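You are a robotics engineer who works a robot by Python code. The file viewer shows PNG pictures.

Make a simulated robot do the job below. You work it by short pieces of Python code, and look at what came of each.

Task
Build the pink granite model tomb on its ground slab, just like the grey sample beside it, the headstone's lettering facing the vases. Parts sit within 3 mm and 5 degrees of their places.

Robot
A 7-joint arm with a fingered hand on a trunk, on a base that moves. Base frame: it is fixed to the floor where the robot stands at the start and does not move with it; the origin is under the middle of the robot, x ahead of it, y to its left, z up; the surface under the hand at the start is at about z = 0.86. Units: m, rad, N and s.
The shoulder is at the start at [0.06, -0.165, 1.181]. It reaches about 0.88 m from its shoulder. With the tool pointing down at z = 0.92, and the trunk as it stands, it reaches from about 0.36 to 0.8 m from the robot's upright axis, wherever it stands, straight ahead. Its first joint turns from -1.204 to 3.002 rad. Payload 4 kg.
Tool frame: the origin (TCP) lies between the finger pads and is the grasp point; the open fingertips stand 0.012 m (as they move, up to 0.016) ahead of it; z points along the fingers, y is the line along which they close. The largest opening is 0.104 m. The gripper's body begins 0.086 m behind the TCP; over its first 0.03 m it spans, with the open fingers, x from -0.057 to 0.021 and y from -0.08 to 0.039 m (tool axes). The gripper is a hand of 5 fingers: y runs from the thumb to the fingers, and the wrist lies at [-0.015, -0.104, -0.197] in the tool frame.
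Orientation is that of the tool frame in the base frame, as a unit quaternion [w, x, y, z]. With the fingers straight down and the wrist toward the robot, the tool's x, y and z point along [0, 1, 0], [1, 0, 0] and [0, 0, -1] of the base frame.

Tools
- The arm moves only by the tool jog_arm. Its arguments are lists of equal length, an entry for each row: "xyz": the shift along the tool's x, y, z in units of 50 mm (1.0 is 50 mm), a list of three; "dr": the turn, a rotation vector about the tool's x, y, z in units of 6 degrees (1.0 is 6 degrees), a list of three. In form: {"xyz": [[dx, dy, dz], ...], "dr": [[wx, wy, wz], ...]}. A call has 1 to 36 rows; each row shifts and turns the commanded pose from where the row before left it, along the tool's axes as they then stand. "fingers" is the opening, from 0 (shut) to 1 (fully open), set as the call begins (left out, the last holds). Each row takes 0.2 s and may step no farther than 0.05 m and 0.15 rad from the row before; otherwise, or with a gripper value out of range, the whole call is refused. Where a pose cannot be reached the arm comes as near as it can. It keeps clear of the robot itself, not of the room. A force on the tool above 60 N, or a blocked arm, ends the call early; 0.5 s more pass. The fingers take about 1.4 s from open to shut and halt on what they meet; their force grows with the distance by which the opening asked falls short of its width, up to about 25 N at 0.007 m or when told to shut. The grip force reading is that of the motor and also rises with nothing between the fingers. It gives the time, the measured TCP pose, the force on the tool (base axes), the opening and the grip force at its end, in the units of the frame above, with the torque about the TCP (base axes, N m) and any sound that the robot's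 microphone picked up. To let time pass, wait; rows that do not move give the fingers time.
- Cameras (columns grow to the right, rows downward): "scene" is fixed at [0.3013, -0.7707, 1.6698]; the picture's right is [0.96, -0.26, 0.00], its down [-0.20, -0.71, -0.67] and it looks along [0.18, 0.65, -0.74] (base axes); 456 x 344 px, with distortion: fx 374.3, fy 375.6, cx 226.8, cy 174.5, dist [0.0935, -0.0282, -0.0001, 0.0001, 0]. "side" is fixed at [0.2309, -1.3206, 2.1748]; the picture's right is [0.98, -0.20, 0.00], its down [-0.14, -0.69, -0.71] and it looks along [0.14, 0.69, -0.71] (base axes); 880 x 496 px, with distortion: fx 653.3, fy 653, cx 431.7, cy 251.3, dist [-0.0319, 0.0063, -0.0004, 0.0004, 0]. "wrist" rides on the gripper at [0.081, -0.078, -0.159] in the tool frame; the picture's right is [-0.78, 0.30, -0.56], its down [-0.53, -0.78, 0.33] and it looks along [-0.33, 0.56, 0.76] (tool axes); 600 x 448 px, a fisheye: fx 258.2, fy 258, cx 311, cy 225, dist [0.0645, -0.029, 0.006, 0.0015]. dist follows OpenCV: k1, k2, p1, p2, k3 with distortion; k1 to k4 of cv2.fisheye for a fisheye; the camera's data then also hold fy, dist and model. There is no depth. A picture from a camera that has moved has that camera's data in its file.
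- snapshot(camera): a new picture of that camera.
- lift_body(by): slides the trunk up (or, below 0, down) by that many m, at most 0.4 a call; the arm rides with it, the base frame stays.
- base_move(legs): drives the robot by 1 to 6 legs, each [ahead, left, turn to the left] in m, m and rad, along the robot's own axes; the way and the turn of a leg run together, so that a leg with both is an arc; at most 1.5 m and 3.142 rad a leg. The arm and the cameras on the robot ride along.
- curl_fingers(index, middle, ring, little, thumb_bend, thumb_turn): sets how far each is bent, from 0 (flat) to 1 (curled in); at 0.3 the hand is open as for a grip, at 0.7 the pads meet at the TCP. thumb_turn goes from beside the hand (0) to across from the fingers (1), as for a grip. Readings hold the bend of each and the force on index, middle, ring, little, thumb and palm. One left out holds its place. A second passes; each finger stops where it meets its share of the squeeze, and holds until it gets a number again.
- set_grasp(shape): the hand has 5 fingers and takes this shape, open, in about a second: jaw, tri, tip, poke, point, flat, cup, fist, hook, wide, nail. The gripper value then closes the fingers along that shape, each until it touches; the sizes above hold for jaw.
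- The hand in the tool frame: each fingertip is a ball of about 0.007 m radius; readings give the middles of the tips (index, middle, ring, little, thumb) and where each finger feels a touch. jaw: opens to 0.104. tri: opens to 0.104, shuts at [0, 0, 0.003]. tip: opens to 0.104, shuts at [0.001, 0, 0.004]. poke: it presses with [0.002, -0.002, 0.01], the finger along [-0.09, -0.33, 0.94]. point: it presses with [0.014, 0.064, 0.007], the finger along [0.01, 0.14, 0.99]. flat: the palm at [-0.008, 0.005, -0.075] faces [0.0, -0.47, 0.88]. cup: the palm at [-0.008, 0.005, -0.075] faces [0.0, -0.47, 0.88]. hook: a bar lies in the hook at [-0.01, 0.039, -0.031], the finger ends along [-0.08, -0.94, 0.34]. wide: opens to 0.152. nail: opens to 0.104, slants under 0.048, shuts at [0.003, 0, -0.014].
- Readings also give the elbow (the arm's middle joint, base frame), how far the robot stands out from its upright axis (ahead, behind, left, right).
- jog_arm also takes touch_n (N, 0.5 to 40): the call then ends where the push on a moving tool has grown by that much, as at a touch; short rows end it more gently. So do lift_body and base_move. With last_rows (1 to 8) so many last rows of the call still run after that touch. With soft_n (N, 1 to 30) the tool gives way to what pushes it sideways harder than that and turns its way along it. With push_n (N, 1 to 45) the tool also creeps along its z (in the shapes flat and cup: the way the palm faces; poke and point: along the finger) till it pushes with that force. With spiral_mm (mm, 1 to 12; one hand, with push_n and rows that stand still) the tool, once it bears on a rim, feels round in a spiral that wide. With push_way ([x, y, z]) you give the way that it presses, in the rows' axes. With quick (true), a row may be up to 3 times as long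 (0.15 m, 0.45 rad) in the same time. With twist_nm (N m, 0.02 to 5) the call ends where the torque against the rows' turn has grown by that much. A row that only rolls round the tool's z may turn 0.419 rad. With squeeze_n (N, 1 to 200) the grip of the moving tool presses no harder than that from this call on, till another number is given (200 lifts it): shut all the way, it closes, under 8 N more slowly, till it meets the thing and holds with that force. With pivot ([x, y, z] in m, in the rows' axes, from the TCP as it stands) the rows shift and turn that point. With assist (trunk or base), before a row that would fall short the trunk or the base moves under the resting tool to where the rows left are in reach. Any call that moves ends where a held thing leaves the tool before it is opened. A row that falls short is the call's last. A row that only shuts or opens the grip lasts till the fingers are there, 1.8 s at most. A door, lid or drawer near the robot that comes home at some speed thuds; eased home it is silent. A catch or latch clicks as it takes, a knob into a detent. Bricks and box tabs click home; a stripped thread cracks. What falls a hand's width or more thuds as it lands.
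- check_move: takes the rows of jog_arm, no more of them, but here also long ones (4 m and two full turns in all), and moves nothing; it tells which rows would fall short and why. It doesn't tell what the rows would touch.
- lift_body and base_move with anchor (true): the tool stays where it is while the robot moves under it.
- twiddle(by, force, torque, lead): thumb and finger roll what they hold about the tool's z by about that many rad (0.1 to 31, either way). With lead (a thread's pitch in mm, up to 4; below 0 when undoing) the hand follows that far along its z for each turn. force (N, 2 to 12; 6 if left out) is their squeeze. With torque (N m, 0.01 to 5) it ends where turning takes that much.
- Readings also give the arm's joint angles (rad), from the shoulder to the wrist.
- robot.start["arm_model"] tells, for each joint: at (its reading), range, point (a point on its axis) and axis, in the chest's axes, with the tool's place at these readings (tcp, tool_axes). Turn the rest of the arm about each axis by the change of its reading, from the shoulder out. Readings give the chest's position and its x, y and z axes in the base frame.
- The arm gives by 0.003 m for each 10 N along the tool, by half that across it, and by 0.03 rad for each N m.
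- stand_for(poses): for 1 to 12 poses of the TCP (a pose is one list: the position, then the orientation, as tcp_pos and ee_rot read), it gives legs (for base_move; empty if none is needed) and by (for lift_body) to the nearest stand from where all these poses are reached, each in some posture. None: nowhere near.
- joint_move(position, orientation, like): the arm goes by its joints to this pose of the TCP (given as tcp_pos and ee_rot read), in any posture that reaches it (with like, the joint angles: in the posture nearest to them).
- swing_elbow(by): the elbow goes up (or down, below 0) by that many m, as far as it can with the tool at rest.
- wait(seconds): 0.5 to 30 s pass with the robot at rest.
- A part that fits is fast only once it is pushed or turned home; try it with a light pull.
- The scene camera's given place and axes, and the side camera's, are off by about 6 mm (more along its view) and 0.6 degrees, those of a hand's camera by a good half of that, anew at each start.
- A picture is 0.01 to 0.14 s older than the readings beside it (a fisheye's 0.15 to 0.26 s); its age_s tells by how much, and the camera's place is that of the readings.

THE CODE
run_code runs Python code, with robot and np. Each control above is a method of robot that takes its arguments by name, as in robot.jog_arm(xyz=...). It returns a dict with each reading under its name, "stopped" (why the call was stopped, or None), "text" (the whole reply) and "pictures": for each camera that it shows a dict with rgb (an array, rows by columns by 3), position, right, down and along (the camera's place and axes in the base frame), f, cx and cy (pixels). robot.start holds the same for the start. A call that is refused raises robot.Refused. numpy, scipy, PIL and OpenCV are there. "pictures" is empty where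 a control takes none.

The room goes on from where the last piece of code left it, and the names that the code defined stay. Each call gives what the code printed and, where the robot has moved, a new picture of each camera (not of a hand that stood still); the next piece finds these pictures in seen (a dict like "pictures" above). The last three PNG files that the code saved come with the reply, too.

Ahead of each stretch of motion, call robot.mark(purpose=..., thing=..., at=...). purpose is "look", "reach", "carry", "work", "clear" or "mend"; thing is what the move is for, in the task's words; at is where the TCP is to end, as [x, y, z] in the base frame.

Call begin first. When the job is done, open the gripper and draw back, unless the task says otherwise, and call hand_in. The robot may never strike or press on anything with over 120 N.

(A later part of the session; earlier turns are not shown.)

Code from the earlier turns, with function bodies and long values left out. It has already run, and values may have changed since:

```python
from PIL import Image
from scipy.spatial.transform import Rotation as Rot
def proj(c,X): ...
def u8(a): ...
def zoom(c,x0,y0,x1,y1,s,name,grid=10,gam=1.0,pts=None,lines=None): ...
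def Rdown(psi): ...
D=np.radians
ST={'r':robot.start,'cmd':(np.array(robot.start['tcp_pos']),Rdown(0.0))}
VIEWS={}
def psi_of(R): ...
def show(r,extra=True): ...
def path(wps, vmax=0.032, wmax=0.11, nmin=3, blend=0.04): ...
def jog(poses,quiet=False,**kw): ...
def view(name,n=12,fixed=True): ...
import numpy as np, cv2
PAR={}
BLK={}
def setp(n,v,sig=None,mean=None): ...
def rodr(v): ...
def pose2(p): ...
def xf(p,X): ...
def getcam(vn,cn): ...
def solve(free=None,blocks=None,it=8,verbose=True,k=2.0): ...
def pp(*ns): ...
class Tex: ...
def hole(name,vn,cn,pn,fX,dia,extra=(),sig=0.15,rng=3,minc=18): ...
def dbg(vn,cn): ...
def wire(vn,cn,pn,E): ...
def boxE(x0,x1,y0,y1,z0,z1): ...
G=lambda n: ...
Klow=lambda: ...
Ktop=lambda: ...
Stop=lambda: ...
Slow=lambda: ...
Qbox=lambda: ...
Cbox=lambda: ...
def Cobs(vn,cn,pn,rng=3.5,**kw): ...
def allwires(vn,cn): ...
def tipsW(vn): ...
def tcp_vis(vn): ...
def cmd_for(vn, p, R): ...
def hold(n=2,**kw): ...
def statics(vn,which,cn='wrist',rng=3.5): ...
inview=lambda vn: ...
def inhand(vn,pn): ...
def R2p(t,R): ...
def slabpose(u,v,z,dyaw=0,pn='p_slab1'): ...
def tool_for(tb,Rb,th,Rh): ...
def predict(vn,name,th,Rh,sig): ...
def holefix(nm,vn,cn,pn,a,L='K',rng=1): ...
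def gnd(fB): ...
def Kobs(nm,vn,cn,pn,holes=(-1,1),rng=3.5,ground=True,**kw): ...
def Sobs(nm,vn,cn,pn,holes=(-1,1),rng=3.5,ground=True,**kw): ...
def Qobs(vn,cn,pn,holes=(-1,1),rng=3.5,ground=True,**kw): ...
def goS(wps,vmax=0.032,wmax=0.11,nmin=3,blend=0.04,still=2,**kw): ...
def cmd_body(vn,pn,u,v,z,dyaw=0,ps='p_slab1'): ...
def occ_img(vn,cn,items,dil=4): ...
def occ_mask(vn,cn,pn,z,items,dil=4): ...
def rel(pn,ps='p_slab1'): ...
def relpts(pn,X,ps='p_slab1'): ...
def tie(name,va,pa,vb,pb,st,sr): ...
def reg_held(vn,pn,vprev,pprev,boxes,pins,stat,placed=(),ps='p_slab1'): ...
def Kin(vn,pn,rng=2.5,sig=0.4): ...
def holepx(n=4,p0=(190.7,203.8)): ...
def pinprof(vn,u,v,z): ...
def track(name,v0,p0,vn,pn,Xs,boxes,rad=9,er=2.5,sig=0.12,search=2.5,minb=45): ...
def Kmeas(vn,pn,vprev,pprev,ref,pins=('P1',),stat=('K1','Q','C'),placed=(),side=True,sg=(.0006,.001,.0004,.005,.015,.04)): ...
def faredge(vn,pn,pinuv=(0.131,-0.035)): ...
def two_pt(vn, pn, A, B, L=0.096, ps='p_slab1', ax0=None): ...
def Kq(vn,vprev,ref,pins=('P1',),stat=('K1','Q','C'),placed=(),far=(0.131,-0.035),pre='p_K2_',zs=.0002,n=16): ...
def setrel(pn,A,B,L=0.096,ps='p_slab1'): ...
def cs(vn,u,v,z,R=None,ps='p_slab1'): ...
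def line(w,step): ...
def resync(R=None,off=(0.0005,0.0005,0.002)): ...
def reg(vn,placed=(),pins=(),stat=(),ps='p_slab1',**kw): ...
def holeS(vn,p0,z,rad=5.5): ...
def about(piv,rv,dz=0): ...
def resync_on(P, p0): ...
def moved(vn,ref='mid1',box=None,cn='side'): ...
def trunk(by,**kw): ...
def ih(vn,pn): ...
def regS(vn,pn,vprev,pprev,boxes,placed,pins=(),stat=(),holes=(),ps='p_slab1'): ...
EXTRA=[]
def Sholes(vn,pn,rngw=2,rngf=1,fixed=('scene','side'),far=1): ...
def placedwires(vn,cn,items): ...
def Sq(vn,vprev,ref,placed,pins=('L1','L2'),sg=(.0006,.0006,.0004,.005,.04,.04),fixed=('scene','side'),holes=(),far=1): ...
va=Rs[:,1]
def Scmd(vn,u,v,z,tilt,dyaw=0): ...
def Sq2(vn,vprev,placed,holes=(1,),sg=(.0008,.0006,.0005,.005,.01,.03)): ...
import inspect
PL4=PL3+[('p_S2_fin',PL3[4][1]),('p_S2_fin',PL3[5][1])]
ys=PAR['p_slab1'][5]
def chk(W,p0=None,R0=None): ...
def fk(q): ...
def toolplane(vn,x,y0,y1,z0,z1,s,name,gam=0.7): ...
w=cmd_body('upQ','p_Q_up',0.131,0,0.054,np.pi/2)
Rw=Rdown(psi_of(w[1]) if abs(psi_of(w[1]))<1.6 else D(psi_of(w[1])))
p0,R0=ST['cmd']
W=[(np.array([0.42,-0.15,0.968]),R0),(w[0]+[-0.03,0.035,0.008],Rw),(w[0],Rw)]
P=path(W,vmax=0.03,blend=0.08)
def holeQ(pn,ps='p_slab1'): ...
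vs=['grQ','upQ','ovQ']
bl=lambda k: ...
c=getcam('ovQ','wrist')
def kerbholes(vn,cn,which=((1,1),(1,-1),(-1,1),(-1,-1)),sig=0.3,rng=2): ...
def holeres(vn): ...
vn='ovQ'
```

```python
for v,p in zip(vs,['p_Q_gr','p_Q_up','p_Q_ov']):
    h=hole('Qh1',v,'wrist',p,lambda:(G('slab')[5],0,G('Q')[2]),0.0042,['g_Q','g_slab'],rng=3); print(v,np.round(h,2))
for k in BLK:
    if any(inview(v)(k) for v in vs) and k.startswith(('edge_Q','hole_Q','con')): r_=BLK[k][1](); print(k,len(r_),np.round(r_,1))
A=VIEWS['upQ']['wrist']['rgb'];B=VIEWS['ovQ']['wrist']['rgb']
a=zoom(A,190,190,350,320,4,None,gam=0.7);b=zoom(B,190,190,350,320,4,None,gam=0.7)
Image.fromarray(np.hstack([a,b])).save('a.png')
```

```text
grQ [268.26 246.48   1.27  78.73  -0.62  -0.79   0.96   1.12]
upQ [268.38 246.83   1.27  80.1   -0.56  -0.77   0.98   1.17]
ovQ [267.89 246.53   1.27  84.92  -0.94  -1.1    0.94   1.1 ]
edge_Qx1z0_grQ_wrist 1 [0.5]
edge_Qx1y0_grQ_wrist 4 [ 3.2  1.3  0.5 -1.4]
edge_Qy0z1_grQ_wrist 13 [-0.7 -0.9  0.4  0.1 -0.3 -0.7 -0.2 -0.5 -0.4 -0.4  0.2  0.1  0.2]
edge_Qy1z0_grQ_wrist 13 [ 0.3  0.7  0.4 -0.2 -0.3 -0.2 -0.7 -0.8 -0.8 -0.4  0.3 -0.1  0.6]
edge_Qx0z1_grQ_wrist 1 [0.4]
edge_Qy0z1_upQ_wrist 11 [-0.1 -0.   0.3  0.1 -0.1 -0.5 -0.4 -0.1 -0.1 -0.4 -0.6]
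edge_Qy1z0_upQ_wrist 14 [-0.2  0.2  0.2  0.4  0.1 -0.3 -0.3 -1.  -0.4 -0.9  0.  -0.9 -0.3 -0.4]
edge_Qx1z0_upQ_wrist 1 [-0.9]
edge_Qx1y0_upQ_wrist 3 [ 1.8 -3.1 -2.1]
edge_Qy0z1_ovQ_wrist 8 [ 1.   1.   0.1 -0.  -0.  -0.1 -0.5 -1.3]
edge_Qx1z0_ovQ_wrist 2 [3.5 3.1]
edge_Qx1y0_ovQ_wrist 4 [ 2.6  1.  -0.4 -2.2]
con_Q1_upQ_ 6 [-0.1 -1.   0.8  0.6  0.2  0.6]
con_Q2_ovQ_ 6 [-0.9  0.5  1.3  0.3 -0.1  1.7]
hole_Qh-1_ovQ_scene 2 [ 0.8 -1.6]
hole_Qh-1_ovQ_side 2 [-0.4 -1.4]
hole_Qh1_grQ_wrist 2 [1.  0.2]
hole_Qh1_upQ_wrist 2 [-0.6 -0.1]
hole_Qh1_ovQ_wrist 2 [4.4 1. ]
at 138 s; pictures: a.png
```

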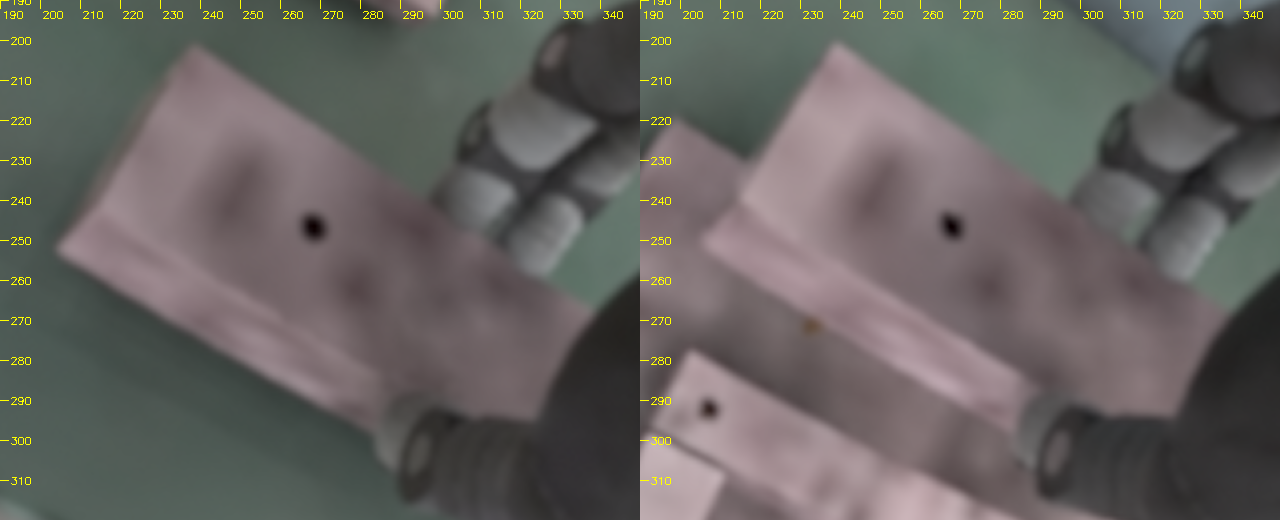

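```python
for k in ['edge_Qx1z0_ovQ_wrist','edge_Qx1y0_ovQ_wrist','edge_Qx1y0_upQ_wrist']: BLK.pop(k)
solve(free=['d_'+v for v in vs]+['p_Q_gr','p_Q_up','p_Q_ov'],blocks=bl,verbose=False)
for k in BLK:
    if any(inview(v)(k) for v in vs) and k.startswith(('edge_Q','hole_Q','con','hole_KH11_ovQ_w','hole_KH1-1_ovQ_w')): r_=BLK[k][1](); print(k,len(r_),np.round(r_,1))
for v,p in zip(vs,['p_Q_gr','p_Q_up','p_Q_ov']): ih(v,p); pp('d_'+v)
pp('p_Q_ov'); print(holeQ('p_Q_ov'))
w=cmd_body('ovQ','p_Q_ov',0.131,0,0.045,np.pi/2); print((w[0]-ST['cmd'][0])*1000, np.degrees(Rot.from_matrix(w[1]@ST['cmd'][1].T).as_rotvec()))
```

```text
edge_Qx1z0_grQ_wrist 1 [0.7]
edge_Qx1y0_grQ_wrist 4 [ 3.5  1.6  0.6 -1.3]
edge_Qy0z1_grQ_wrist 13 [-0.6 -0.8  0.4  0.1 -0.3 -0.6 -0.2 -0.5 -0.3 -0.4  0.2  0.1  0.2]
edge_Qy1z0_grQ_wrist 13 [ 0.2  0.6  0.4 -0.3 -0.3 -0.2 -0.7 -0.7 -0.7 -0.3  0.3 -0.   0.7]
edge_Qx0z1_grQ_wrist 1 [0.]
edge_Qy0z1_upQ_wrist 11 [-0.2 -0.1  0.3  0.2 -0.  -0.4 -0.3  0.  -0.  -0.3 -0.5]
edge_Qy1z0_upQ_wrist 14 [-0.3  0.1  0.1  0.4  0.1 -0.3 -0.3 -1.  -0.3 -0.8  0.1 -0.8 -0.2 -0.3]
edge_Qx1z0_upQ_wrist 1 [-0.3]
edge_Qy0z1_ovQ_wrist 8 [ 0.8  0.8 -0.1 -0.2 -0.2 -0.3 -0.6 -1.4]
con_Q1_upQ_ 6 [ 0.3 -1.   0.9  0.3  1.1  0.3]
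con_Q2_ovQ_ 6 [ 0.8  0.3  1.3 -0.   0.6  1.2]
hole_KH11_ovQ_wrist 2 [-0.3  3.1]
hole_KH1-1_ovQ_wrist 2 [0.2 2.1]
hole_Qh-1_ovQ_scene 2 [ 0.5 -2.2]
hole_Qh-1_ovQ_side 2 [-0.4 -1.7]
hole_Qh1_grQ_wrist 2 [1.1 0.3]
hole_Qh1_upQ_wrist 2 [-0.5  0.1]
hole_Qh1_ovQ_wrist 2 [1.2 0.1]
inhand [-0.92  1.91 29.11] [ 0.38  0.14 -0.32]
d_grQ mm [-1.85  2.14 -1.97] deg [0.207 0.171 0.035] +- [0.37 0.24 0.27] [0.055 0.065 0.044]
inhand [-0.84  1.61 29.39] [ 0.45 -0.12 -0.4 ]
d_upQ mm [-2.21  1.19 -0.61] deg [0.128 0.088 0.056] +- [0.4  0.32 0.31] [0.065 0.07  0.046]
inhand [-0.61  1.71 29.79] [ 0.73 -0.26 -0.39]
d_ovQ mm [-0.6   0.23 -1.6 ] deg [-0.086  0.092 -0.065] +- [0.36 0.33 0.24] [0.076 0.071 0.056]
p_Q_ov mm [ 634.96 -395.92  930.67] deg [ 0.683 -0.423 78.633] +- [0.19 0.24 0.31] [0.287 0.273 0.195]
[[133.63  36.38  53.79]
 [133.98  36.15  83.79]
 [132.32 -33.91  53.27]
 [132.68 -34.14  83.27]]
[-2.48633292 -0.60672396 -8.55771376] [-0.54394432 -0.59141179  1.06248516]
at 138 s; pictures: none, as the robot has not moved
```

```python
w=cmd_body('ovQ','p_Q_ov',0.1312,0.0003,0.0452,np.pi/2-D(0.1))
goS([w],vmax=0.005,still=5)
def measQ(vn,pn,vprev,pprev,fixed=True):
    regS(vn,pn,vprev,pprev,[Qbox],PL4,pins=())
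    kerbholes(vn,'wrist',((1,1),(1,-1)))
    Qobs(vn,'wrist',pn,rng=3,ground=False)
    for k in [k for k in BLK if inview(vn)(k) and k.startswith(('edge_Qx','hole_Qh-1'))]: BLK.pop(k)
    if fixed:
        for cn in('scene','side'): hole('Qh-1',vn,cn,pn,lambda:(-G('slab')[5],0,G('Q')[2]),0.0042,['g_Q','g_slab'],rng=1)
    tie('Q',vprev,pprev,vn,pn,0.0003,0.005)
    solve(free=['d_'+vn,pn],blocks=inview(vn),verbose=False)
    for k in BLK:
        if inview(vn)(k) and k.startswith(('edge_Q','hole_','con')): r_=BLK[k][1](); print(k,len(r_),np.round(r_,1))
    ih(vn,pn); print(holeQ(pn))
view('ovQb'); measQ('ovQb','p_Q_ovb','ovQ','p_Q_ov')
c=getcam('ovQb','wrist')
zoom(c,180,190,330,360,6,'a.png',grid=20,gam=0.7,pts=proj(c,xf(PAR['p_slab1'],np.array([[0.131,0.0351,0],[0.096,-0.0511,0.024],[0.096,0.0511,0.024],[0.16,0.0904,0]]))).tolist()+proj(c,xf(PAR['p_Q_ovb'],np.array([[G('slab')[5],0,0.03]]))).tolist())
```

```text
t 140.3 stopped None tcp [0.6322, -0.3983, 0.9502] psi -9.57 zaxis [ 0.008  -0.0063 -0.9999] | err mm [ 2.3 -2.5 -0.4] deg [ 0.18  0.14 -0.  ]
  F [0.3, 0.0, -4.0] T [0.05, -0.02, -0.03] w 0.0308 gf 13.8 ff [6.3, 5.8, 0.1, 0.1, 12.1, 0.1]
   mean force: [0.14, 0.34, -4.2]
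   fingertips: [[0.0087, 0.0233, 0.0043], [-0.0083, 0.0239, 0.0044], [-0.0246, -0.0034, -0.0648], [-0.0377, -0.0054, -0.0698], [-0.0004, -0.0225, 0.003]]
   touch: [[0.0079, 0.0177, 0.0039], [-0.0093, 0.0171, 0.0039], -, -, [0.0002, -0.0182, 0.0028]]
   joint angles: [0.897, 1.054, -1.028, 1.381, 0.93, -0.869, 0.564]
   elbow: [0.2113, -0.4516, 1.1932]
   joints allow a turn about the tool's z of: [2.094, -1.396]
   chest position: [0.0047, -0.0055, 1.3003]
ovQb cam in tool [ 0.0805 -0.0793 -0.1607]
(19, 33, 0)
d_ovQb mm [-1.21 -0.73 -1.06] deg [-0.081  0.088 -0.062] +- [0.36 0.33 0.24] [0.078 0.076 0.056]
tcp in slab [128.8  -0.3  75. ] tcp-cmd [ 0.7  -0.9   1.56]
hole_KH11_ovQb_wrist 2 [-0.2  3. ]
hole_KH1-1_ovQb_wrist 2 [-0.2  2. ]
edge_Qy0z1_ovQb_wrist 7 [ 0.8  0.3 -0.1  0.4  0.3  0.4 -0.2]
hole_Qh1_ovQb_wrist 2 [-0.2 -0.1]
hole_Qh-1_ovQb_scene 2 [-1.2  0.1]
hole_Qh-1_ovQb_side 2 [-1.2 -1. ]
con_Q_ovQb_ 6 [-1.4 -0.4  1.2  0.1 -0.  -2.3]
inhand [-1.01  1.58 30.16] [ 0.06 -0.26 -0.43]
[[130.24  33.67  44.79]
 [130.24  33.65  74.79]
 [131.05 -36.63  44.74]
 [131.06 -36.66  74.74]]
at 140 s; pictures: scene, wrist, side, a.png
```

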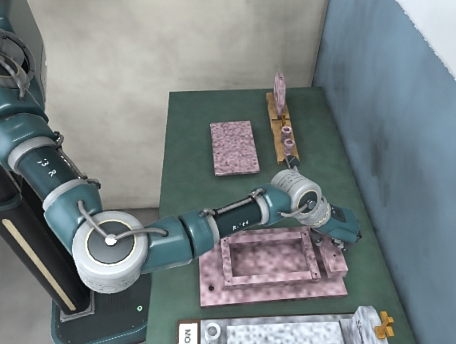

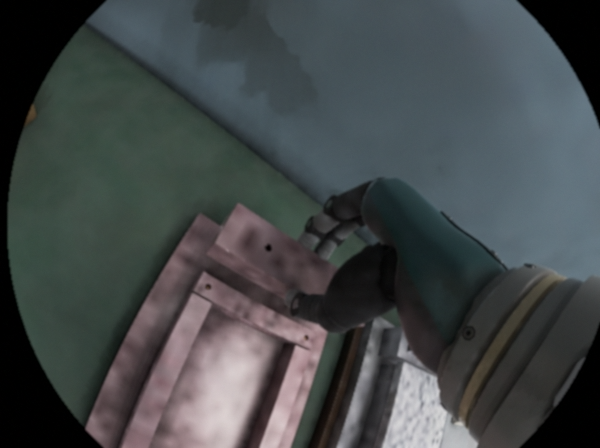

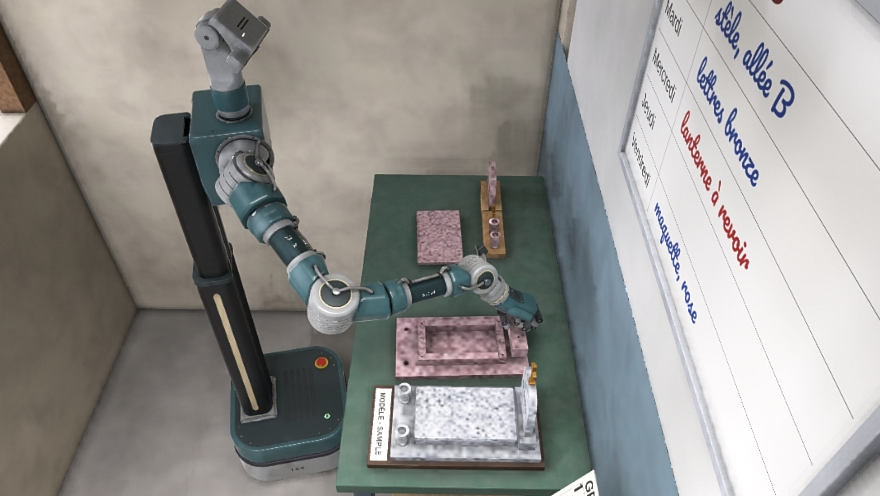

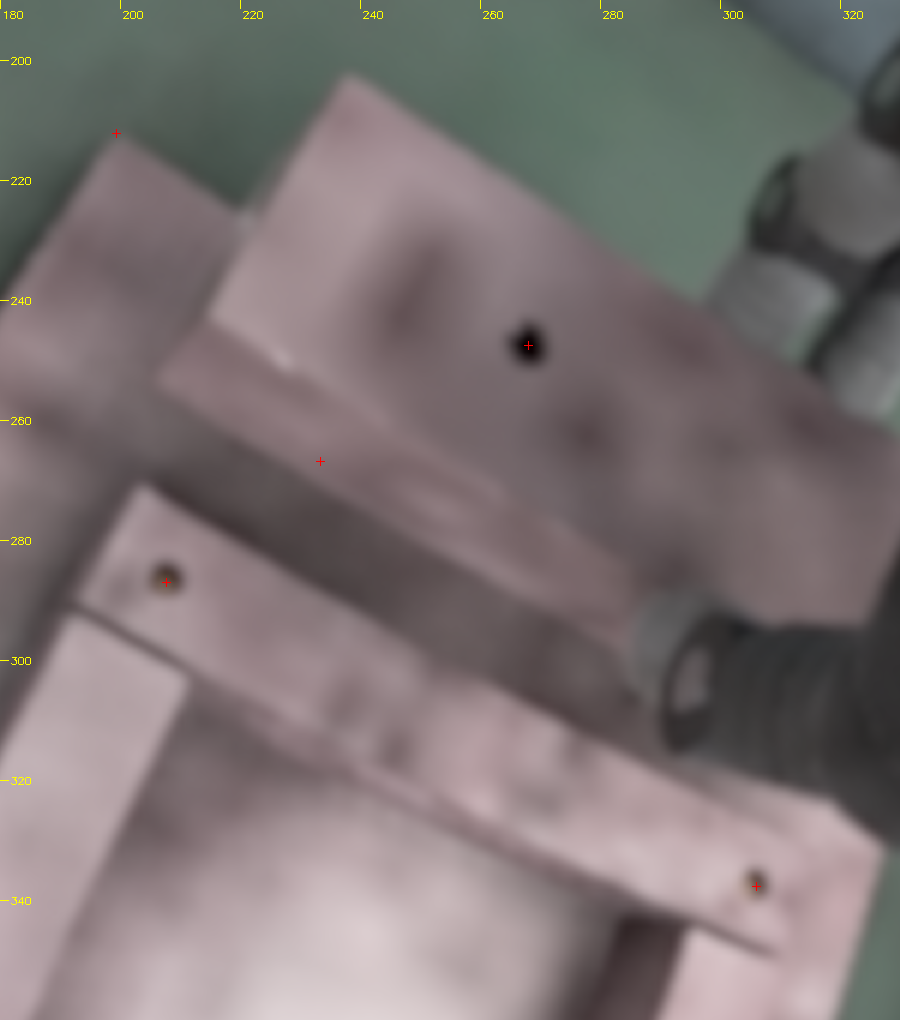

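```python
w=cmd_body('ovQb','p_Q_ovb',0.131,0.0,0.0438,np.pi/2+D(0.15))
print((w[0]-ST['cmd'][0])*1000, np.degrees(Rot.from_matrix(w[1]@ST['cmd'][1].T).as_rotvec()))
jog(line(w,0.001)+[w]*4)
view('ovQc'); measQ('ovQc','p_Q_ovc','ovQb','p_Q_ovb')
```

```text
[ 0.6275261   1.43233909 -0.96440608] [-0.04606154 -0.00147696 -0.51373032]
t 141.6 stopped None tcp [0.6326, -0.3961, 0.9483] psi -10.06 zaxis [ 0.0095 -0.0051 -0.9999] | err mm [ 2.1 -1.7 -1.3] deg [0.3  0.05 0.01]
  F [0.1, 0.3, -3.4] T [-0.02, 0.01, -0.01] w 0.0308 gf 13.6 ff [6.3, 5.8, 0.0, 0.0, 12.2, 0.0]
   mean force: [-0.04, 0.23, -3.89]
   fingertips: [[0.0087, 0.0233, 0.0043], [-0.0083, 0.0239, 0.0044], [-0.0246, -0.0034, -0.0648], [-0.0377, -0.0054, -0.0698], [-0.0004, -0.0225, 0.003]]
   touch: [[0.008, 0.0179, 0.0036], [-0.0087, 0.0175, 0.0019], -, -, [0.0006, -0.0178, 0.0032]]
   joint angles: [0.895, 1.047, -1.03, 1.381, 0.916, -0.874, 0.581]
   elbow: [0.2121, -0.449, 1.1938]
   joints allow a turn about the tool's z of: [2.094, -1.396]
   chest position: [0.0046, -0.0055, 1.3003]
ovQc cam in tool [ 0.0808 -0.0786 -0.1599]
(15, 34, 0)
d_ovQc mm [-0.89 -0.82 -1.71] deg [ 0.134 -0.028 -0.373] +- [0.37 0.33 0.24] [0.079 0.075 0.06 ]
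tcp in slab [129.4   2.5  72.9] tcp-cmd [1.18 0.32 0.43]
hole_KH11_ovQc_wrist 2 [-0.7  3.2]
hole_KH1-1_ovQc_wrist 2 [-0.   0.8]
edge_Qy0z1_ovQc_wrist 7 [ 0.1 -0.6 -0.8  0.  -0.  -0.  -0. ]
hole_Qh1_ovQc_wrist 2 [ 0.7 -0.3]
hole_Qh-1_ovQc_scene 2 [ 0.1 -0.3]
hole_Qh-1_ovQc_side 2 [-0.1 -1.4]
con_Q_ovQc_ 6 [ 0.1 -0.2  0.8 -0.3  0.3  0.2]
inhand [-0.98  1.53 30.41] [ 0.11 -0.35 -0.34]
[[130.78  36.5   42.46]
 [130.77  36.45  72.46]
 [131.43 -33.8   42.34]
 [131.42 -33.85  72.34]]
at 142 s; pictures: scene, wrist, side
```

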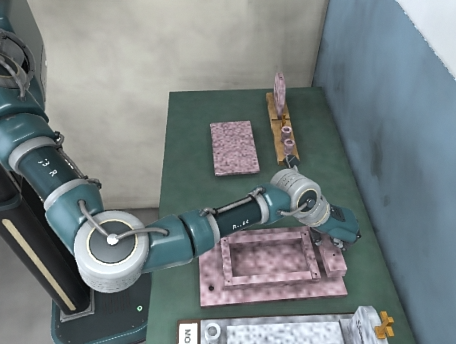

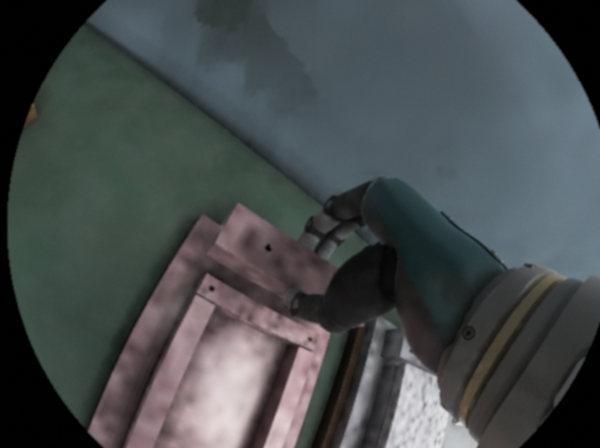

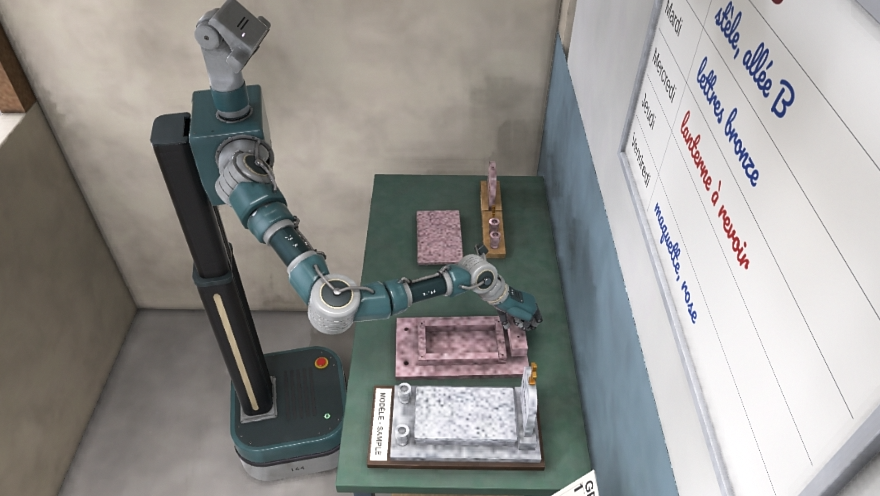

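```python
p0,R0=ST['cmd']; st=ST['cmd']; ZOFF=ST['r']['tcp_pos'][2]-p0[2]+0.0007
p1=p0-0.0005*va
P=[(p1+[0,0,-0.0005],R0)]+[(p1+[0,0,-z],R0) for z in list(np.arange(0.0015,0.009,0.0015))+list(np.arange(0.010,0.0381,0.004))]
r=jog(P,touch_n=3.0)
if r['stopped']: resync_on(P,st)
r=robot.wait(seconds=0.5); ST['r']=r; show(r)
view('dnQ'); measQ('dnQ','p_Q_dn','ovQc','p_Q_ovc')
c=getcam('dnQ','wrist')
zoom(c,180,150,380,360,4.6,'a.png',grid=20,gam=0.7)
```

```text
t 144.9 stopped None tcp [0.6311, -0.3978, 0.9111] psi -10.06 zaxis [ 0.0095 -0.0051 -0.9999] | err mm [ 0.7 -2.9 -0.5] deg [0.3  0.05 0.01]
  F [0.8, -0.9, -2.3] T [-0.04, 0.03, 0.02] w 0.031 gf 13.8 ff [6.4, 5.9, 0.1, 0.1, 12.6, 0.1]
   fingertips: [[0.0087, 0.0233, 0.0043], [-0.0084, 0.022, 0.0033], [-0.0246, -0.0034, -0.0648], [-0.0377, -0.0054, -0.0698], [-0.0004, -0.0225, 0.003]]
   touch: [[0.0078, 0.0172, 0.0042], [-0.009, 0.018, 0.0021], -, -, [0.0002, -0.0182, 0.0032]]
   joint angles: [0.845, 1.011, -1.035, 1.318, 0.888, -0.801, 0.581]
   elbow: [0.2146, -0.4427, 1.1806]
   joints allow a turn about the tool's z of: [1.92, -1.222]
   chest position: [0.0046, -0.0054, 1.3003]
t 145.4 stopped None tcp [0.6311, -0.3978, 0.9111] psi -10.07 zaxis [ 0.0082 -0.0036 -1.    ] | err mm [ 0.7 -2.9 -0.5] deg [0.39 0.12 0.01]
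  F [0.6, 0.3, -3.1] T [0.0, 0.01, 0.03] w 0.031 gf 13.8 ff [6.4, 5.8, 0.0, 0.1, 12.7, 0.1]
   mean force: [-0.01, -0.13, -2.93]
   fingertips: [[0.0087, 0.0233, 0.0043], [-0.0084, 0.022, 0.0033], [-0.0246, -0.0034, -0.0648], [-0.0377, -0.0054, -0.0698], [-0.0004, -0.0225, 0.003]]
   touch: [[0.0083, 0.0179, 0.0039], [-0.0088, 0.0182, 0.003], -, -, [0.0007, -0.0185, 0.0027]]
   joint angles: [0.846, 1.011, -1.037, 1.318, 0.888, -0.801, 0.581]
   elbow: [0.2146, -0.4427, 1.1806]
   chest position: [0.0046, -0.0055, 1.3003]
dnQ cam in tool [ 0.0809 -0.077  -0.1601]
(11, 31, 0)
d_dnQ mm [-2.12 -1.04 -2.68] deg [-0.068  0.082 -0.018] +- [0.33 0.28 0.2 ] [0.077 0.078 0.056]
tcp in slab [128.8   1.4  36.3] tcp-cmd [ 0.43 -0.18  1.79]
hole_KH11_dnQ_wrist 2 [0.6 3.8]
hole_KH1-1_dnQ_wrist 2 [-0.2  2.4]
edge_Qy0z1_dnQ_wrist 10 [-0.5  0.4  0.2 -0.1 -0.2 -0.2  0.2  0.   0.  -0.1]
hole_Qh1_dnQ_wrist 2 [ 0.1 -0.4]
hole_Qh-1_dnQ_scene 2 [-0.6  0.4]
hole_Qh-1_dnQ_side 2 [-0.9  0. ]
con_Q_dnQ_ 6 [-0.1  0.4 -0.1  0.2 -0.5 -1.5]
inhand [-1.01  1.66 30.39] [-0.31 -0.2  -0.38]
[[130.21  35.36   5.88]
 [130.23  35.38  35.88]
 [130.93 -34.95   5.94]
 [130.95 -34.92  35.94]]
at 145 s; pictures: scene, wrist, side, a.png
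```

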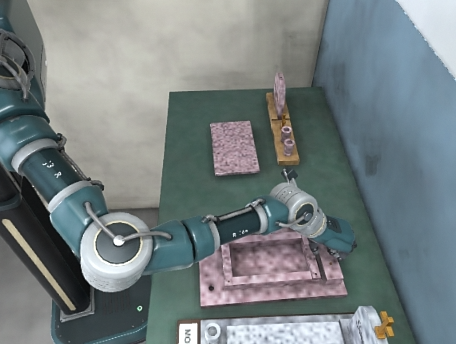

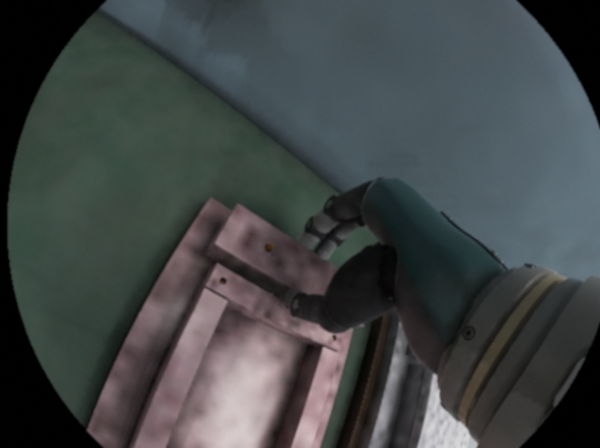

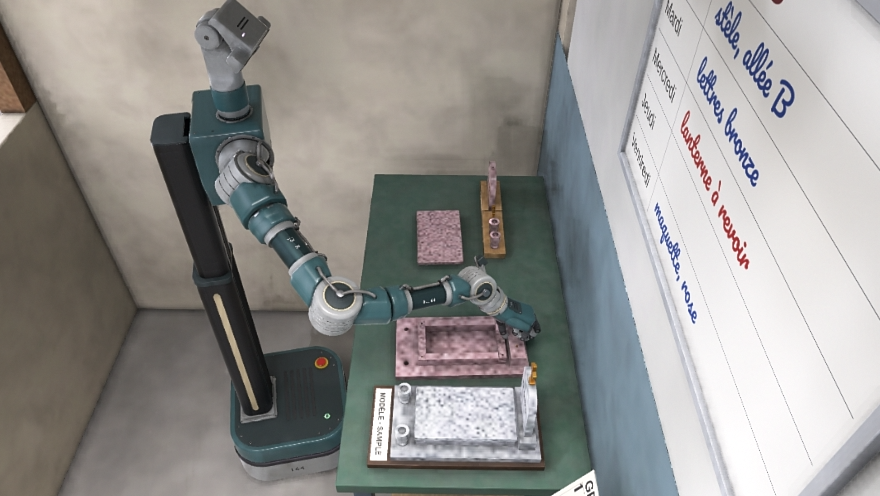

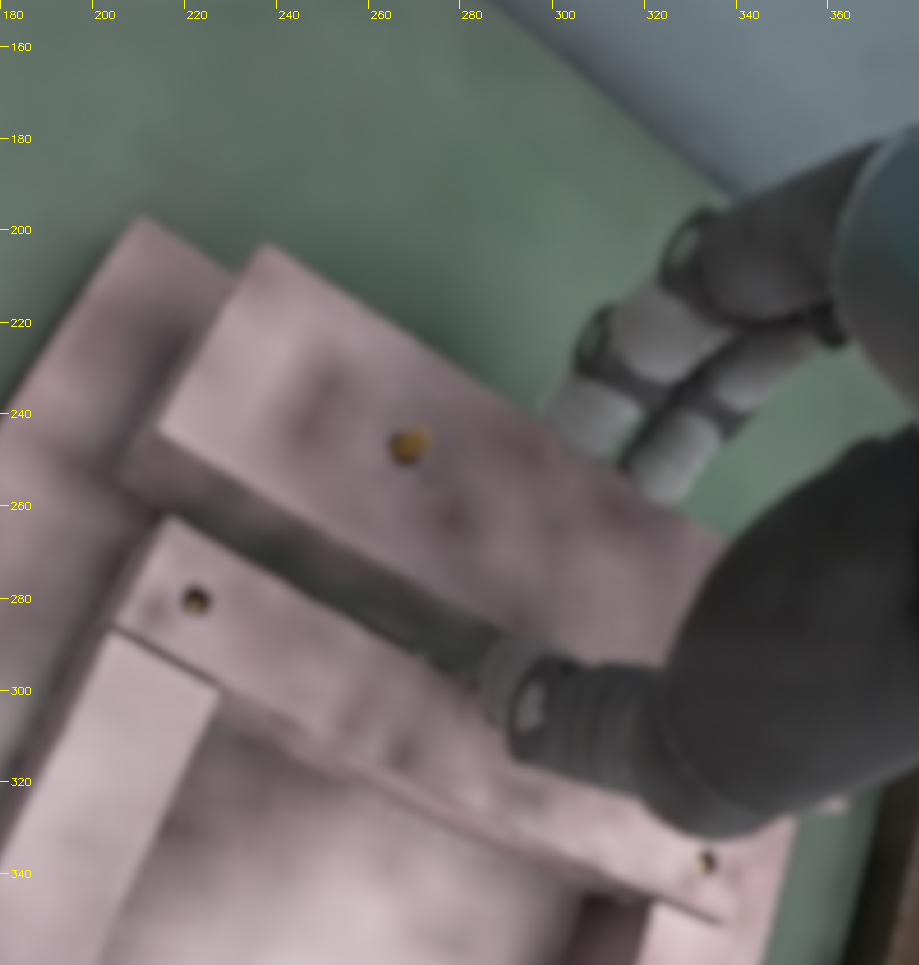

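```python
p0,R0=ST['cmd']; st=ST['cmd']; ZOFF=ST['r']['tcp_pos'][2]-p0[2]
P=[(p0+[0,0,-z],R0) for z in (0.001,0.002)]
r=jog(P,touch_n=3.0)
if r['stopped']: resync_on(P,st)
p0,R0=ST['cmd']
robot.mark(purpose='clear',thing='plinth',at=list(p0+[0,0,0.05]))
P=[ST['cmd']]*2+path([(p0+[0,0,0.05],R0)],vmax=0.025)
jog(P,fingers=0.5)
view('offQ')
setp('p_Q_fin',R2p(*slabpose(0.131,0,0,np.pi/2)),[.003,.003,.005,.02,.02,.03])
for cn,box,s in(('scene',(285,205,375,295),10),('side',(480,295,570,385),10)):
    c=getcam('offQ',cn)
    zoom(c,*box,s,cn+'z.png',gam=0.8,lines=wire('offQ',cn,'p_Q_fin',boxE(*Qbox())))
```

```text
t 146.4 stopped stopped in row 2: the force on the tool changed by as much as was asked; the commanded pose now lies on the row's line, as far along as the tool got tcp [0.6315, -0.3976, 0.9111] psi -10.07 zaxis [ 0.0082 -0.0036 -1.    ] | err mm [ 1.1 -2.7  1.5] deg [0.39 0.12 0.01]
  F [-0.8, 0.1, -3.0] T [-0.01, 0.04, 0.0] w 0.031 gf 14.4 ff [6.4, 5.5, 0.0, 0.0, 13.2, 0.0]
   fingertips: [[0.0087, 0.0233, 0.0043], [-0.0084, 0.022, 0.0033], [-0.0246, -0.0034, -0.0648], [-0.0377, -0.0054, -0.0698], [-0.0004, -0.0225, 0.003]]
   touch: [[0.0079, 0.0184, 0.004], [-0.0091, 0.018, 0.003], -, -, [0.0003, -0.0188, 0.004]]
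   joint angles: [0.846, 1.009, -1.035, 1.314, 0.89, -0.803, 0.579]
   elbow: [0.216, -0.442, 1.1776]
   joints allow a turn about the tool's z of: [1.92, -1.222]
   chest position: [0.0043, -0.0053, 1.3003]
   stopped in row 2: the force on the tool changed by as much as was asked; the commanded pose now lies on the row's line, as far along as the tool got
t 149.2 stopped None tcp [0.6317, -0.3978, 0.9611] psi -10.06 zaxis [ 0.0095 -0.0051 -0.9999] | err mm [ 1.3 -2.9 -0.5] deg [0.3  0.05 0.01]
  F [0.8, 0.2, 0.4] T [0.02, 0.01, -0.01] w 0.0519 gf 0.2 ff [0.0, 0.1, 0.0, 0.1, 0.0, 0.0]
   fingertips: [[0.0095, 0.0324, 0.0042], [-0.0086, 0.0327, 0.0042], [-0.0242, -0.0062, -0.0562], [-0.0369, -0.0086, -0.062], [-0.0003, -0.0343, 0.0028]]
   joint angles: [0.901, 1.054, -1.002, 1.395, 0.927, -0.904, 0.565]
   elbow: [0.2108, -0.4523, 1.1937]
   joints allow a turn about the tool's z of: [2.094, -1.396]
   chest position: [0.0024, -0.0042, 1.3003]
offQ cam in tool [ 0.0815 -0.078  -0.161 ]
at 149 s; pictures: scene, wrist, side, scenez.png, sidez.png
```

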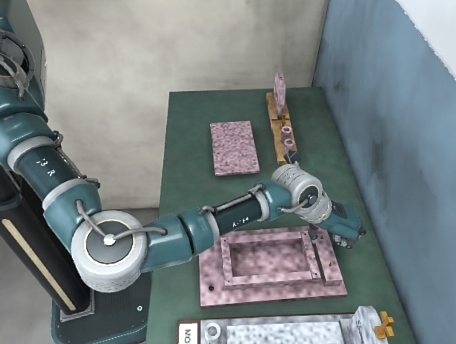

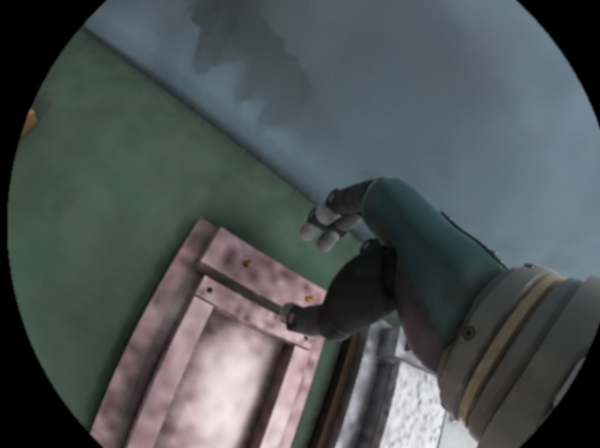

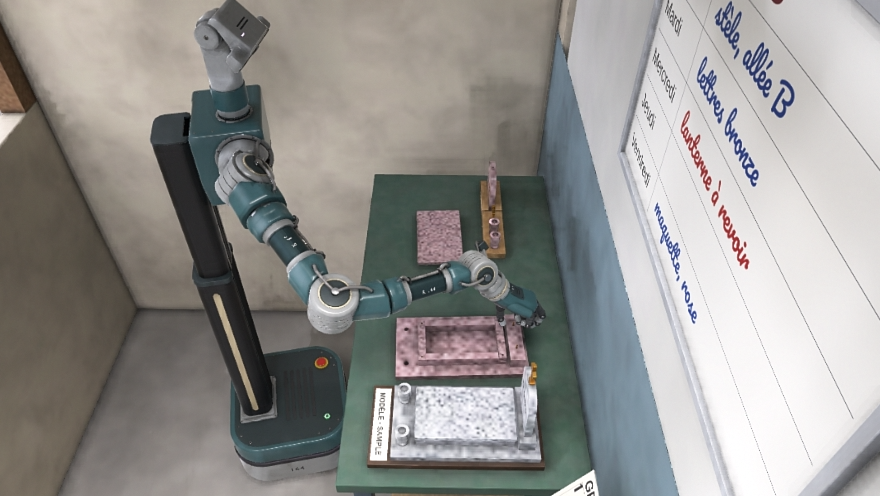

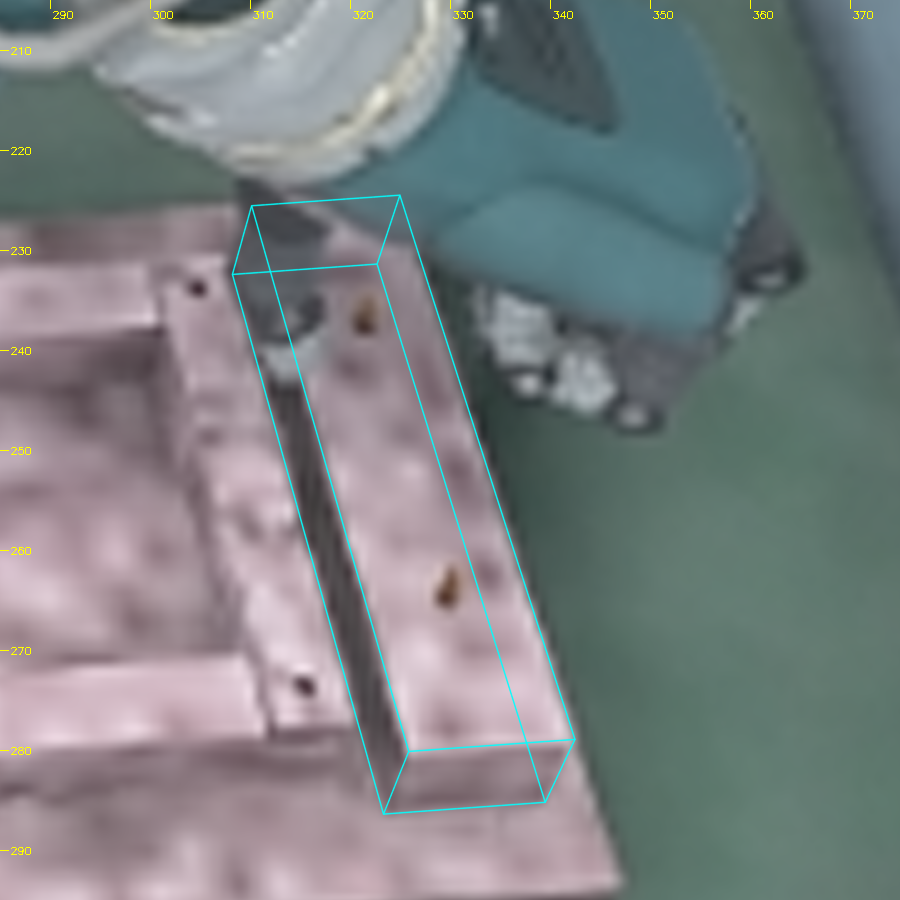

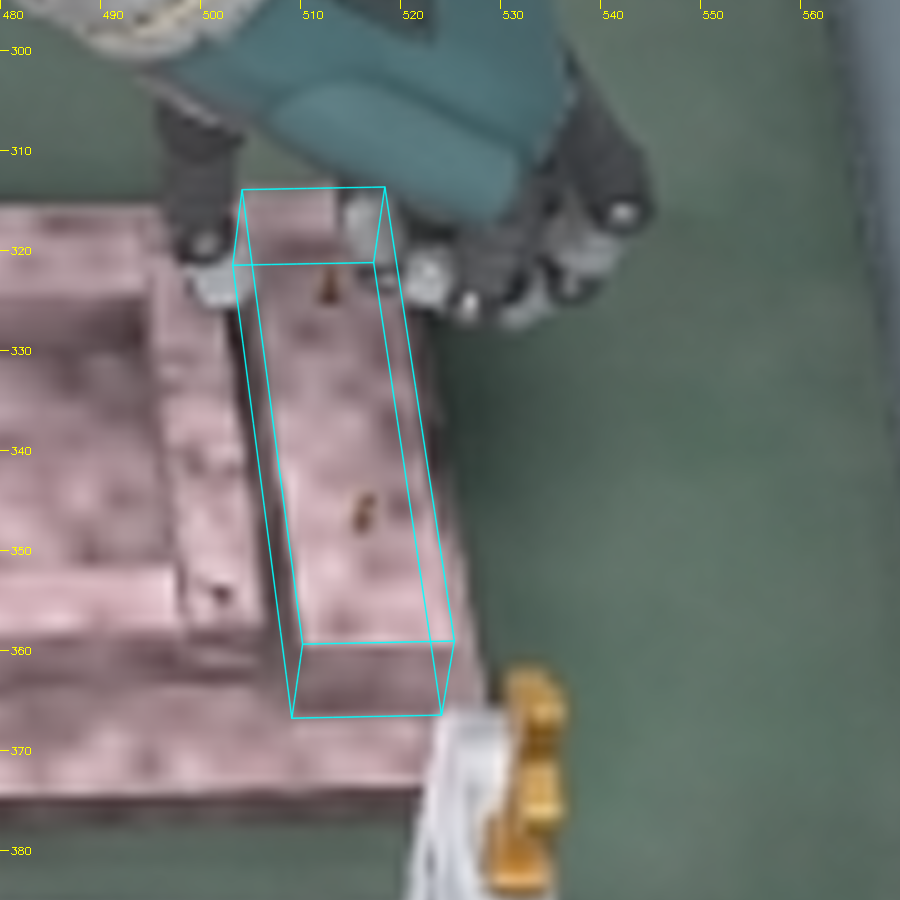

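```python
def lk(A,B,pts,rad=8):
    out=[]
    a=cv2.GaussianBlur(A.astype(np.float32).mean(2),(0,0),0.8);b=cv2.GaussianBlur(B.astype(np.float32).mean(2),(0,0),0.8)
    for p in pts:
        t=cv2.getRectSubPix(a,(2*rad+1,2*rad+1),tuple(map(float,p))); t=(t-t.mean())/t.std()
        def f(d):
            s=cv2.getRectSubPix(b,(2*rad+1,2*rad+1),(float(p[0]+d[0]),float(p[1]+d[1]))); return (((s-s.mean())/s.std()-t)**2).mean()
        from scipy.optimize import minimize
        o=minimize(f,[0,0],method='Nelder-Mead',options=dict(initial_simplex=[[0,0],[.7,0],[0,.7]],xatol=0.01,fatol=1e-5)); out.append(np.r_[o.x,o.fun])
    return np.array(out)
A=VIEWS['upQ']['wrist']['rgb']
for v in ['grQ','ovQ','ovQb','ovQc']:
    print(v,VIEWS[v]['r']['time_s'],lk(A,VIEWS[v]['wrist']['rgb'],[(268,247),(238,206),(316,262),(300,243),(293,303)],6).round(2).tolist())
cc=getcam('upQ','wrist'); pa,Ra=tcp_vis('upQ')
X=np.array([0.034,0.0015,-0.001]); print('px per mm',[(proj(cc,(pa+Ra@(X+d))[None])-proj(cc,(pa+Ra@X)[None])).round(2) for d in np.eye(3)*0.001])
def tp2(c,pa,Ra,x,y0,y1,z0,z1,s,gam=0.6,pts=()):
    Y,Z=np.meshgrid(np.arange(y0,y1,1/s),np.arange(z0,z1,1/s)); X=np.c_[np.full(Y.size,x),Y.ravel(),Z.ravel()]/1000
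    q=proj(c,pa+X@Ra.T).reshape(*Y.shape,2).astype(np.float32)
    o=cv2.remap(c['rgb'].astype(np.float32),q[...,0],q[...,1],cv2.INTER_CUBIC); o=u8(255*(np.clip(o,0,255)/255)**gam).copy()
    for y in range(int(np.ceil(y0/10))*10,y1,10): cv2.line(o,(int((y-y0)*s),0),(int((y-y0)*s),10),(255,255,0),1); cv2.putText(o,str(y),(int((y-y0)*s)+2,22),0,0.35,(255,255,0),1)
    for z in range(int(np.ceil(z0/10))*10,z1,10): cv2.line(o,(0,int((z-z0)*s)),(10,int((z-z0)*s)),(255,255,0),1); cv2.putText(o,str(z),(12,int((z-z0)*s)+3),0,0.35,(255,255,0),1)
    for p in pts: cv2.drawMarker(o,(int((p[0]-y0)*s),int((p[1]-z0)*s)),(255,0,0),cv2.MARKER_CROSS,11,1)
    return o
c1=getcam('hovQ','wrist'); pa,Ra=tcp_vis('hovQ'); c2=dict(c1); c2['rgb']=robot.start['pictures']['wrist']['rgb']
Image.fromarray(np.hstack([tp2(c2,pa,Ra,13,20,110,-80,20,6,pts=[(58.2,2.4)]),tp2(c1,pa,Ra,13,20,110,-80,20,6,pts=[(82.9,-13.4)])])).save('a.png')
Image.fromarray(np.hstack([tp2(c2,pa,Ra,9,-100,-10,-80,20,6,pts=[(-59,2.1)]),tp2(c1,pa,Ra,9,-100,-10,-80,20,6,pts=[(-84,-14.7)])])).save('b.png')
```

```text
grQ 131.8 [[-0.1, -0.33, 0.0], [0.46, 0.29, 0.03], [0.63, -0.58, 0.03], [-0.8, 1.26, 0.24], [0.47, -0.51, 0.09]]
ovQ 138.4 [[-0.4, -0.19, 0.01], [1.14, -0.52, 0.1], [0.72, -0.0, 0.11], [0.57, 1.43, 0.45], [-0.7, -0.25, 0.06]]
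ovQb 140.3 [[-0.25, 0.79, 0.01], [0.42, 1.4, 0.04], [0.63, -0.14, 0.04], [-0.0, 2.52, 0.88], [0.26, -0.26, 0.23]]
ovQc 141.6 [[-0.5, 0.96, 0.02], [0.28, 1.45, 0.03], [0.61, -0.14, 0.04], [0.17, 2.26, 0.89], [0.3, -0.3, 0.22]]
px per mm [array([[-1.16, -0.72]]), array([[ 0.52, -1.15]]), array([[-0.6 ,  0.37]])]
at 149 s; pictures: a.png, b.png
```

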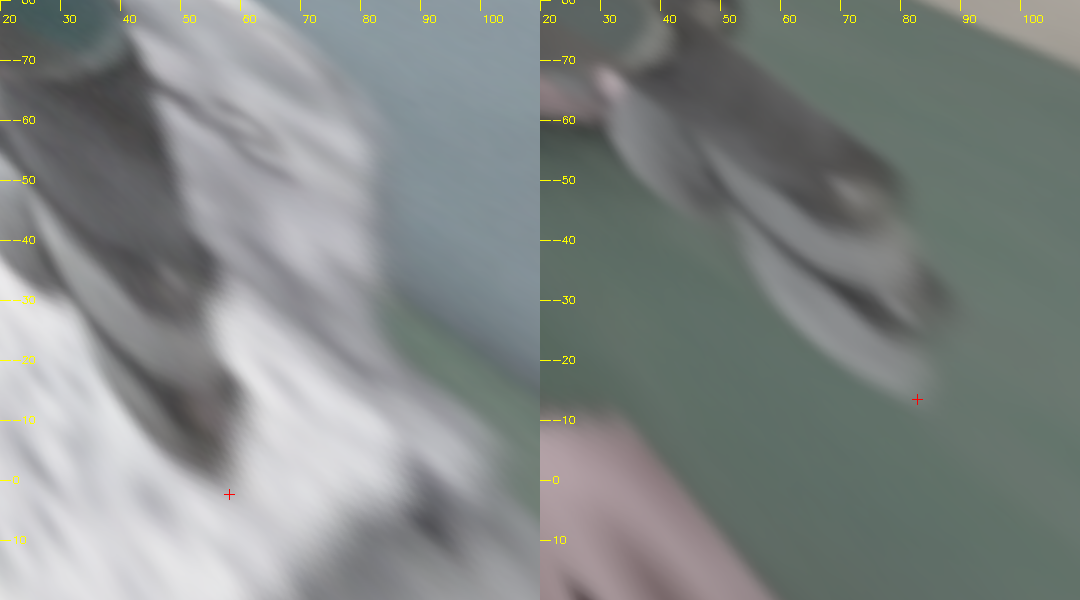

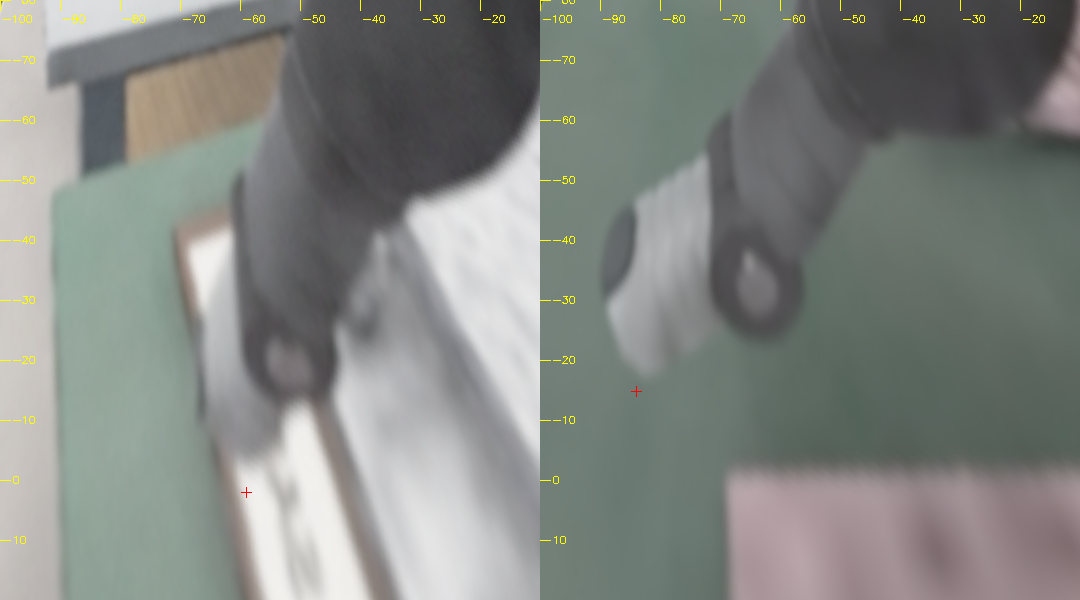

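```python
PL5=PL4+[('p_Q_fin',Qbox())]
pc=PAR['p_C']; ROLL=D(5.5)
Rc0=Rdown(pc[5]-np.pi/2); Rc=Rc0@rodr([ROLL,0,0])
def cover_tcp(clear,dz=0):
    # finger ball centre 6.5 mm under the top, 'clear' off the far edge
    f=np.array([0,0.0829,-0.0133]); t,R=pose2(PAR['p_C'])
    ball=t+[0,0,G('C')[3]-0.0065+dz]+Rc0[:,1]*(G('C')[1]+0.0065+clear)+Rc0[:,0]*0.003
    return ball-Rc@f
print(cover_tcp(0),cover_tcp(0.005,0.04))
hv=cover_tcp(0.006,0.040)
W=[(np.array([0.55,-0.15,0.96]),Rc),(hv,Rc)]
Rpl=Rdown(ys+np.pi/2)@rodr([ROLL,0,0])
print(chk(W+[(cover_tcp(0),Rc),(cover_tcp(0,0.04),Rc),(np.array([0.5,-0.2,0.925]),Rdown(D(35))@rodr([ROLL,0,0])),(xf(PAR['p_slab1'],[0,-0.013,0.045]),Rpl),(xf(PAR['p_slab1'],[0,-0.013,0.02]),Rpl)]))
robot.mark(purpose='reach',thing='cover slab',at=list(cover_tcp(0)))
r=robot.set_grasp(shape='wide'); ST['r']=r
goS(W,still=4,blend=0.1)
view('hovC'); vn='hovC'
for it in range(2):
    print(Cobs(vn,'wrist','p_C',rng=6 if it==0 else 3)); solve(free=['d_'+vn],blocks=inview(vn),verbose=False)
pp('d_'+vn); pa,Ra=tcp_vis(vn); print('tcp vis',pa.round(4),psi_of(Ra),(pa-hv)*1000); c=getcam(vn,'wrist')
zoom(c,60,0,520,420,2.3,'a.png',grid=50,gam=0.7,lines=wire(vn,'wrist','p_C',boxE(*Cbox())))
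```

```text
[0.519452   0.02474431 0.8704239 ] [0.52437342 0.02386138 0.9104239 ]
every row is in reach
t 154.2 stopped None tcp [0.5257, 0.021, 0.9103] psi -10.15 zaxis [-0.0921  0.0167 -0.9956] | err mm [ 0.3 -2.7 -0.1] deg [-0.01 -0.13  0.02]
  F [-0.2, 0.6, 0.1] T [0.01, -0.02, 0.0] w 0.1517 gf 0.1 ff [0.0, 0.1, 0.0, 0.0, 0.0, 0.0]
   mean force: [0.04, 0.21, 0.16]
   fingertips: [[0.0055, 0.0822, -0.014], [-0.0106, 0.0833, -0.0129], [-0.0275, 0.0837, -0.0171], [-0.0456, 0.0786, -0.0381], [-0.0001, -0.0838, -0.0154]]
   joint angles: [0.867, 0.375, -1.255, 1.737, 0.389, -1.573, 1.365]
   elbow: [0.3094, -0.2731, 1.097]
   joints allow a turn about the tool's z of: [1.92, -3.84]
   chest position: [0.0032, -0.0023, 1.298]
hovC cam in tool [ 0.0807 -0.0777 -0.1601]
62
62
d_hovC mm [-0.96  0.04 -1.07] deg [ 0.034 -0.068 -0.076] +- [0.39 0.3  0.12] [0.069 0.089 0.046]
tcp vis [0.5252 0.0225 0.9113] -10.081644816588868 [-0.13053804 -1.17862448  0.91312524]
at 154 s; pictures: scene, wrist, side, a.png
```

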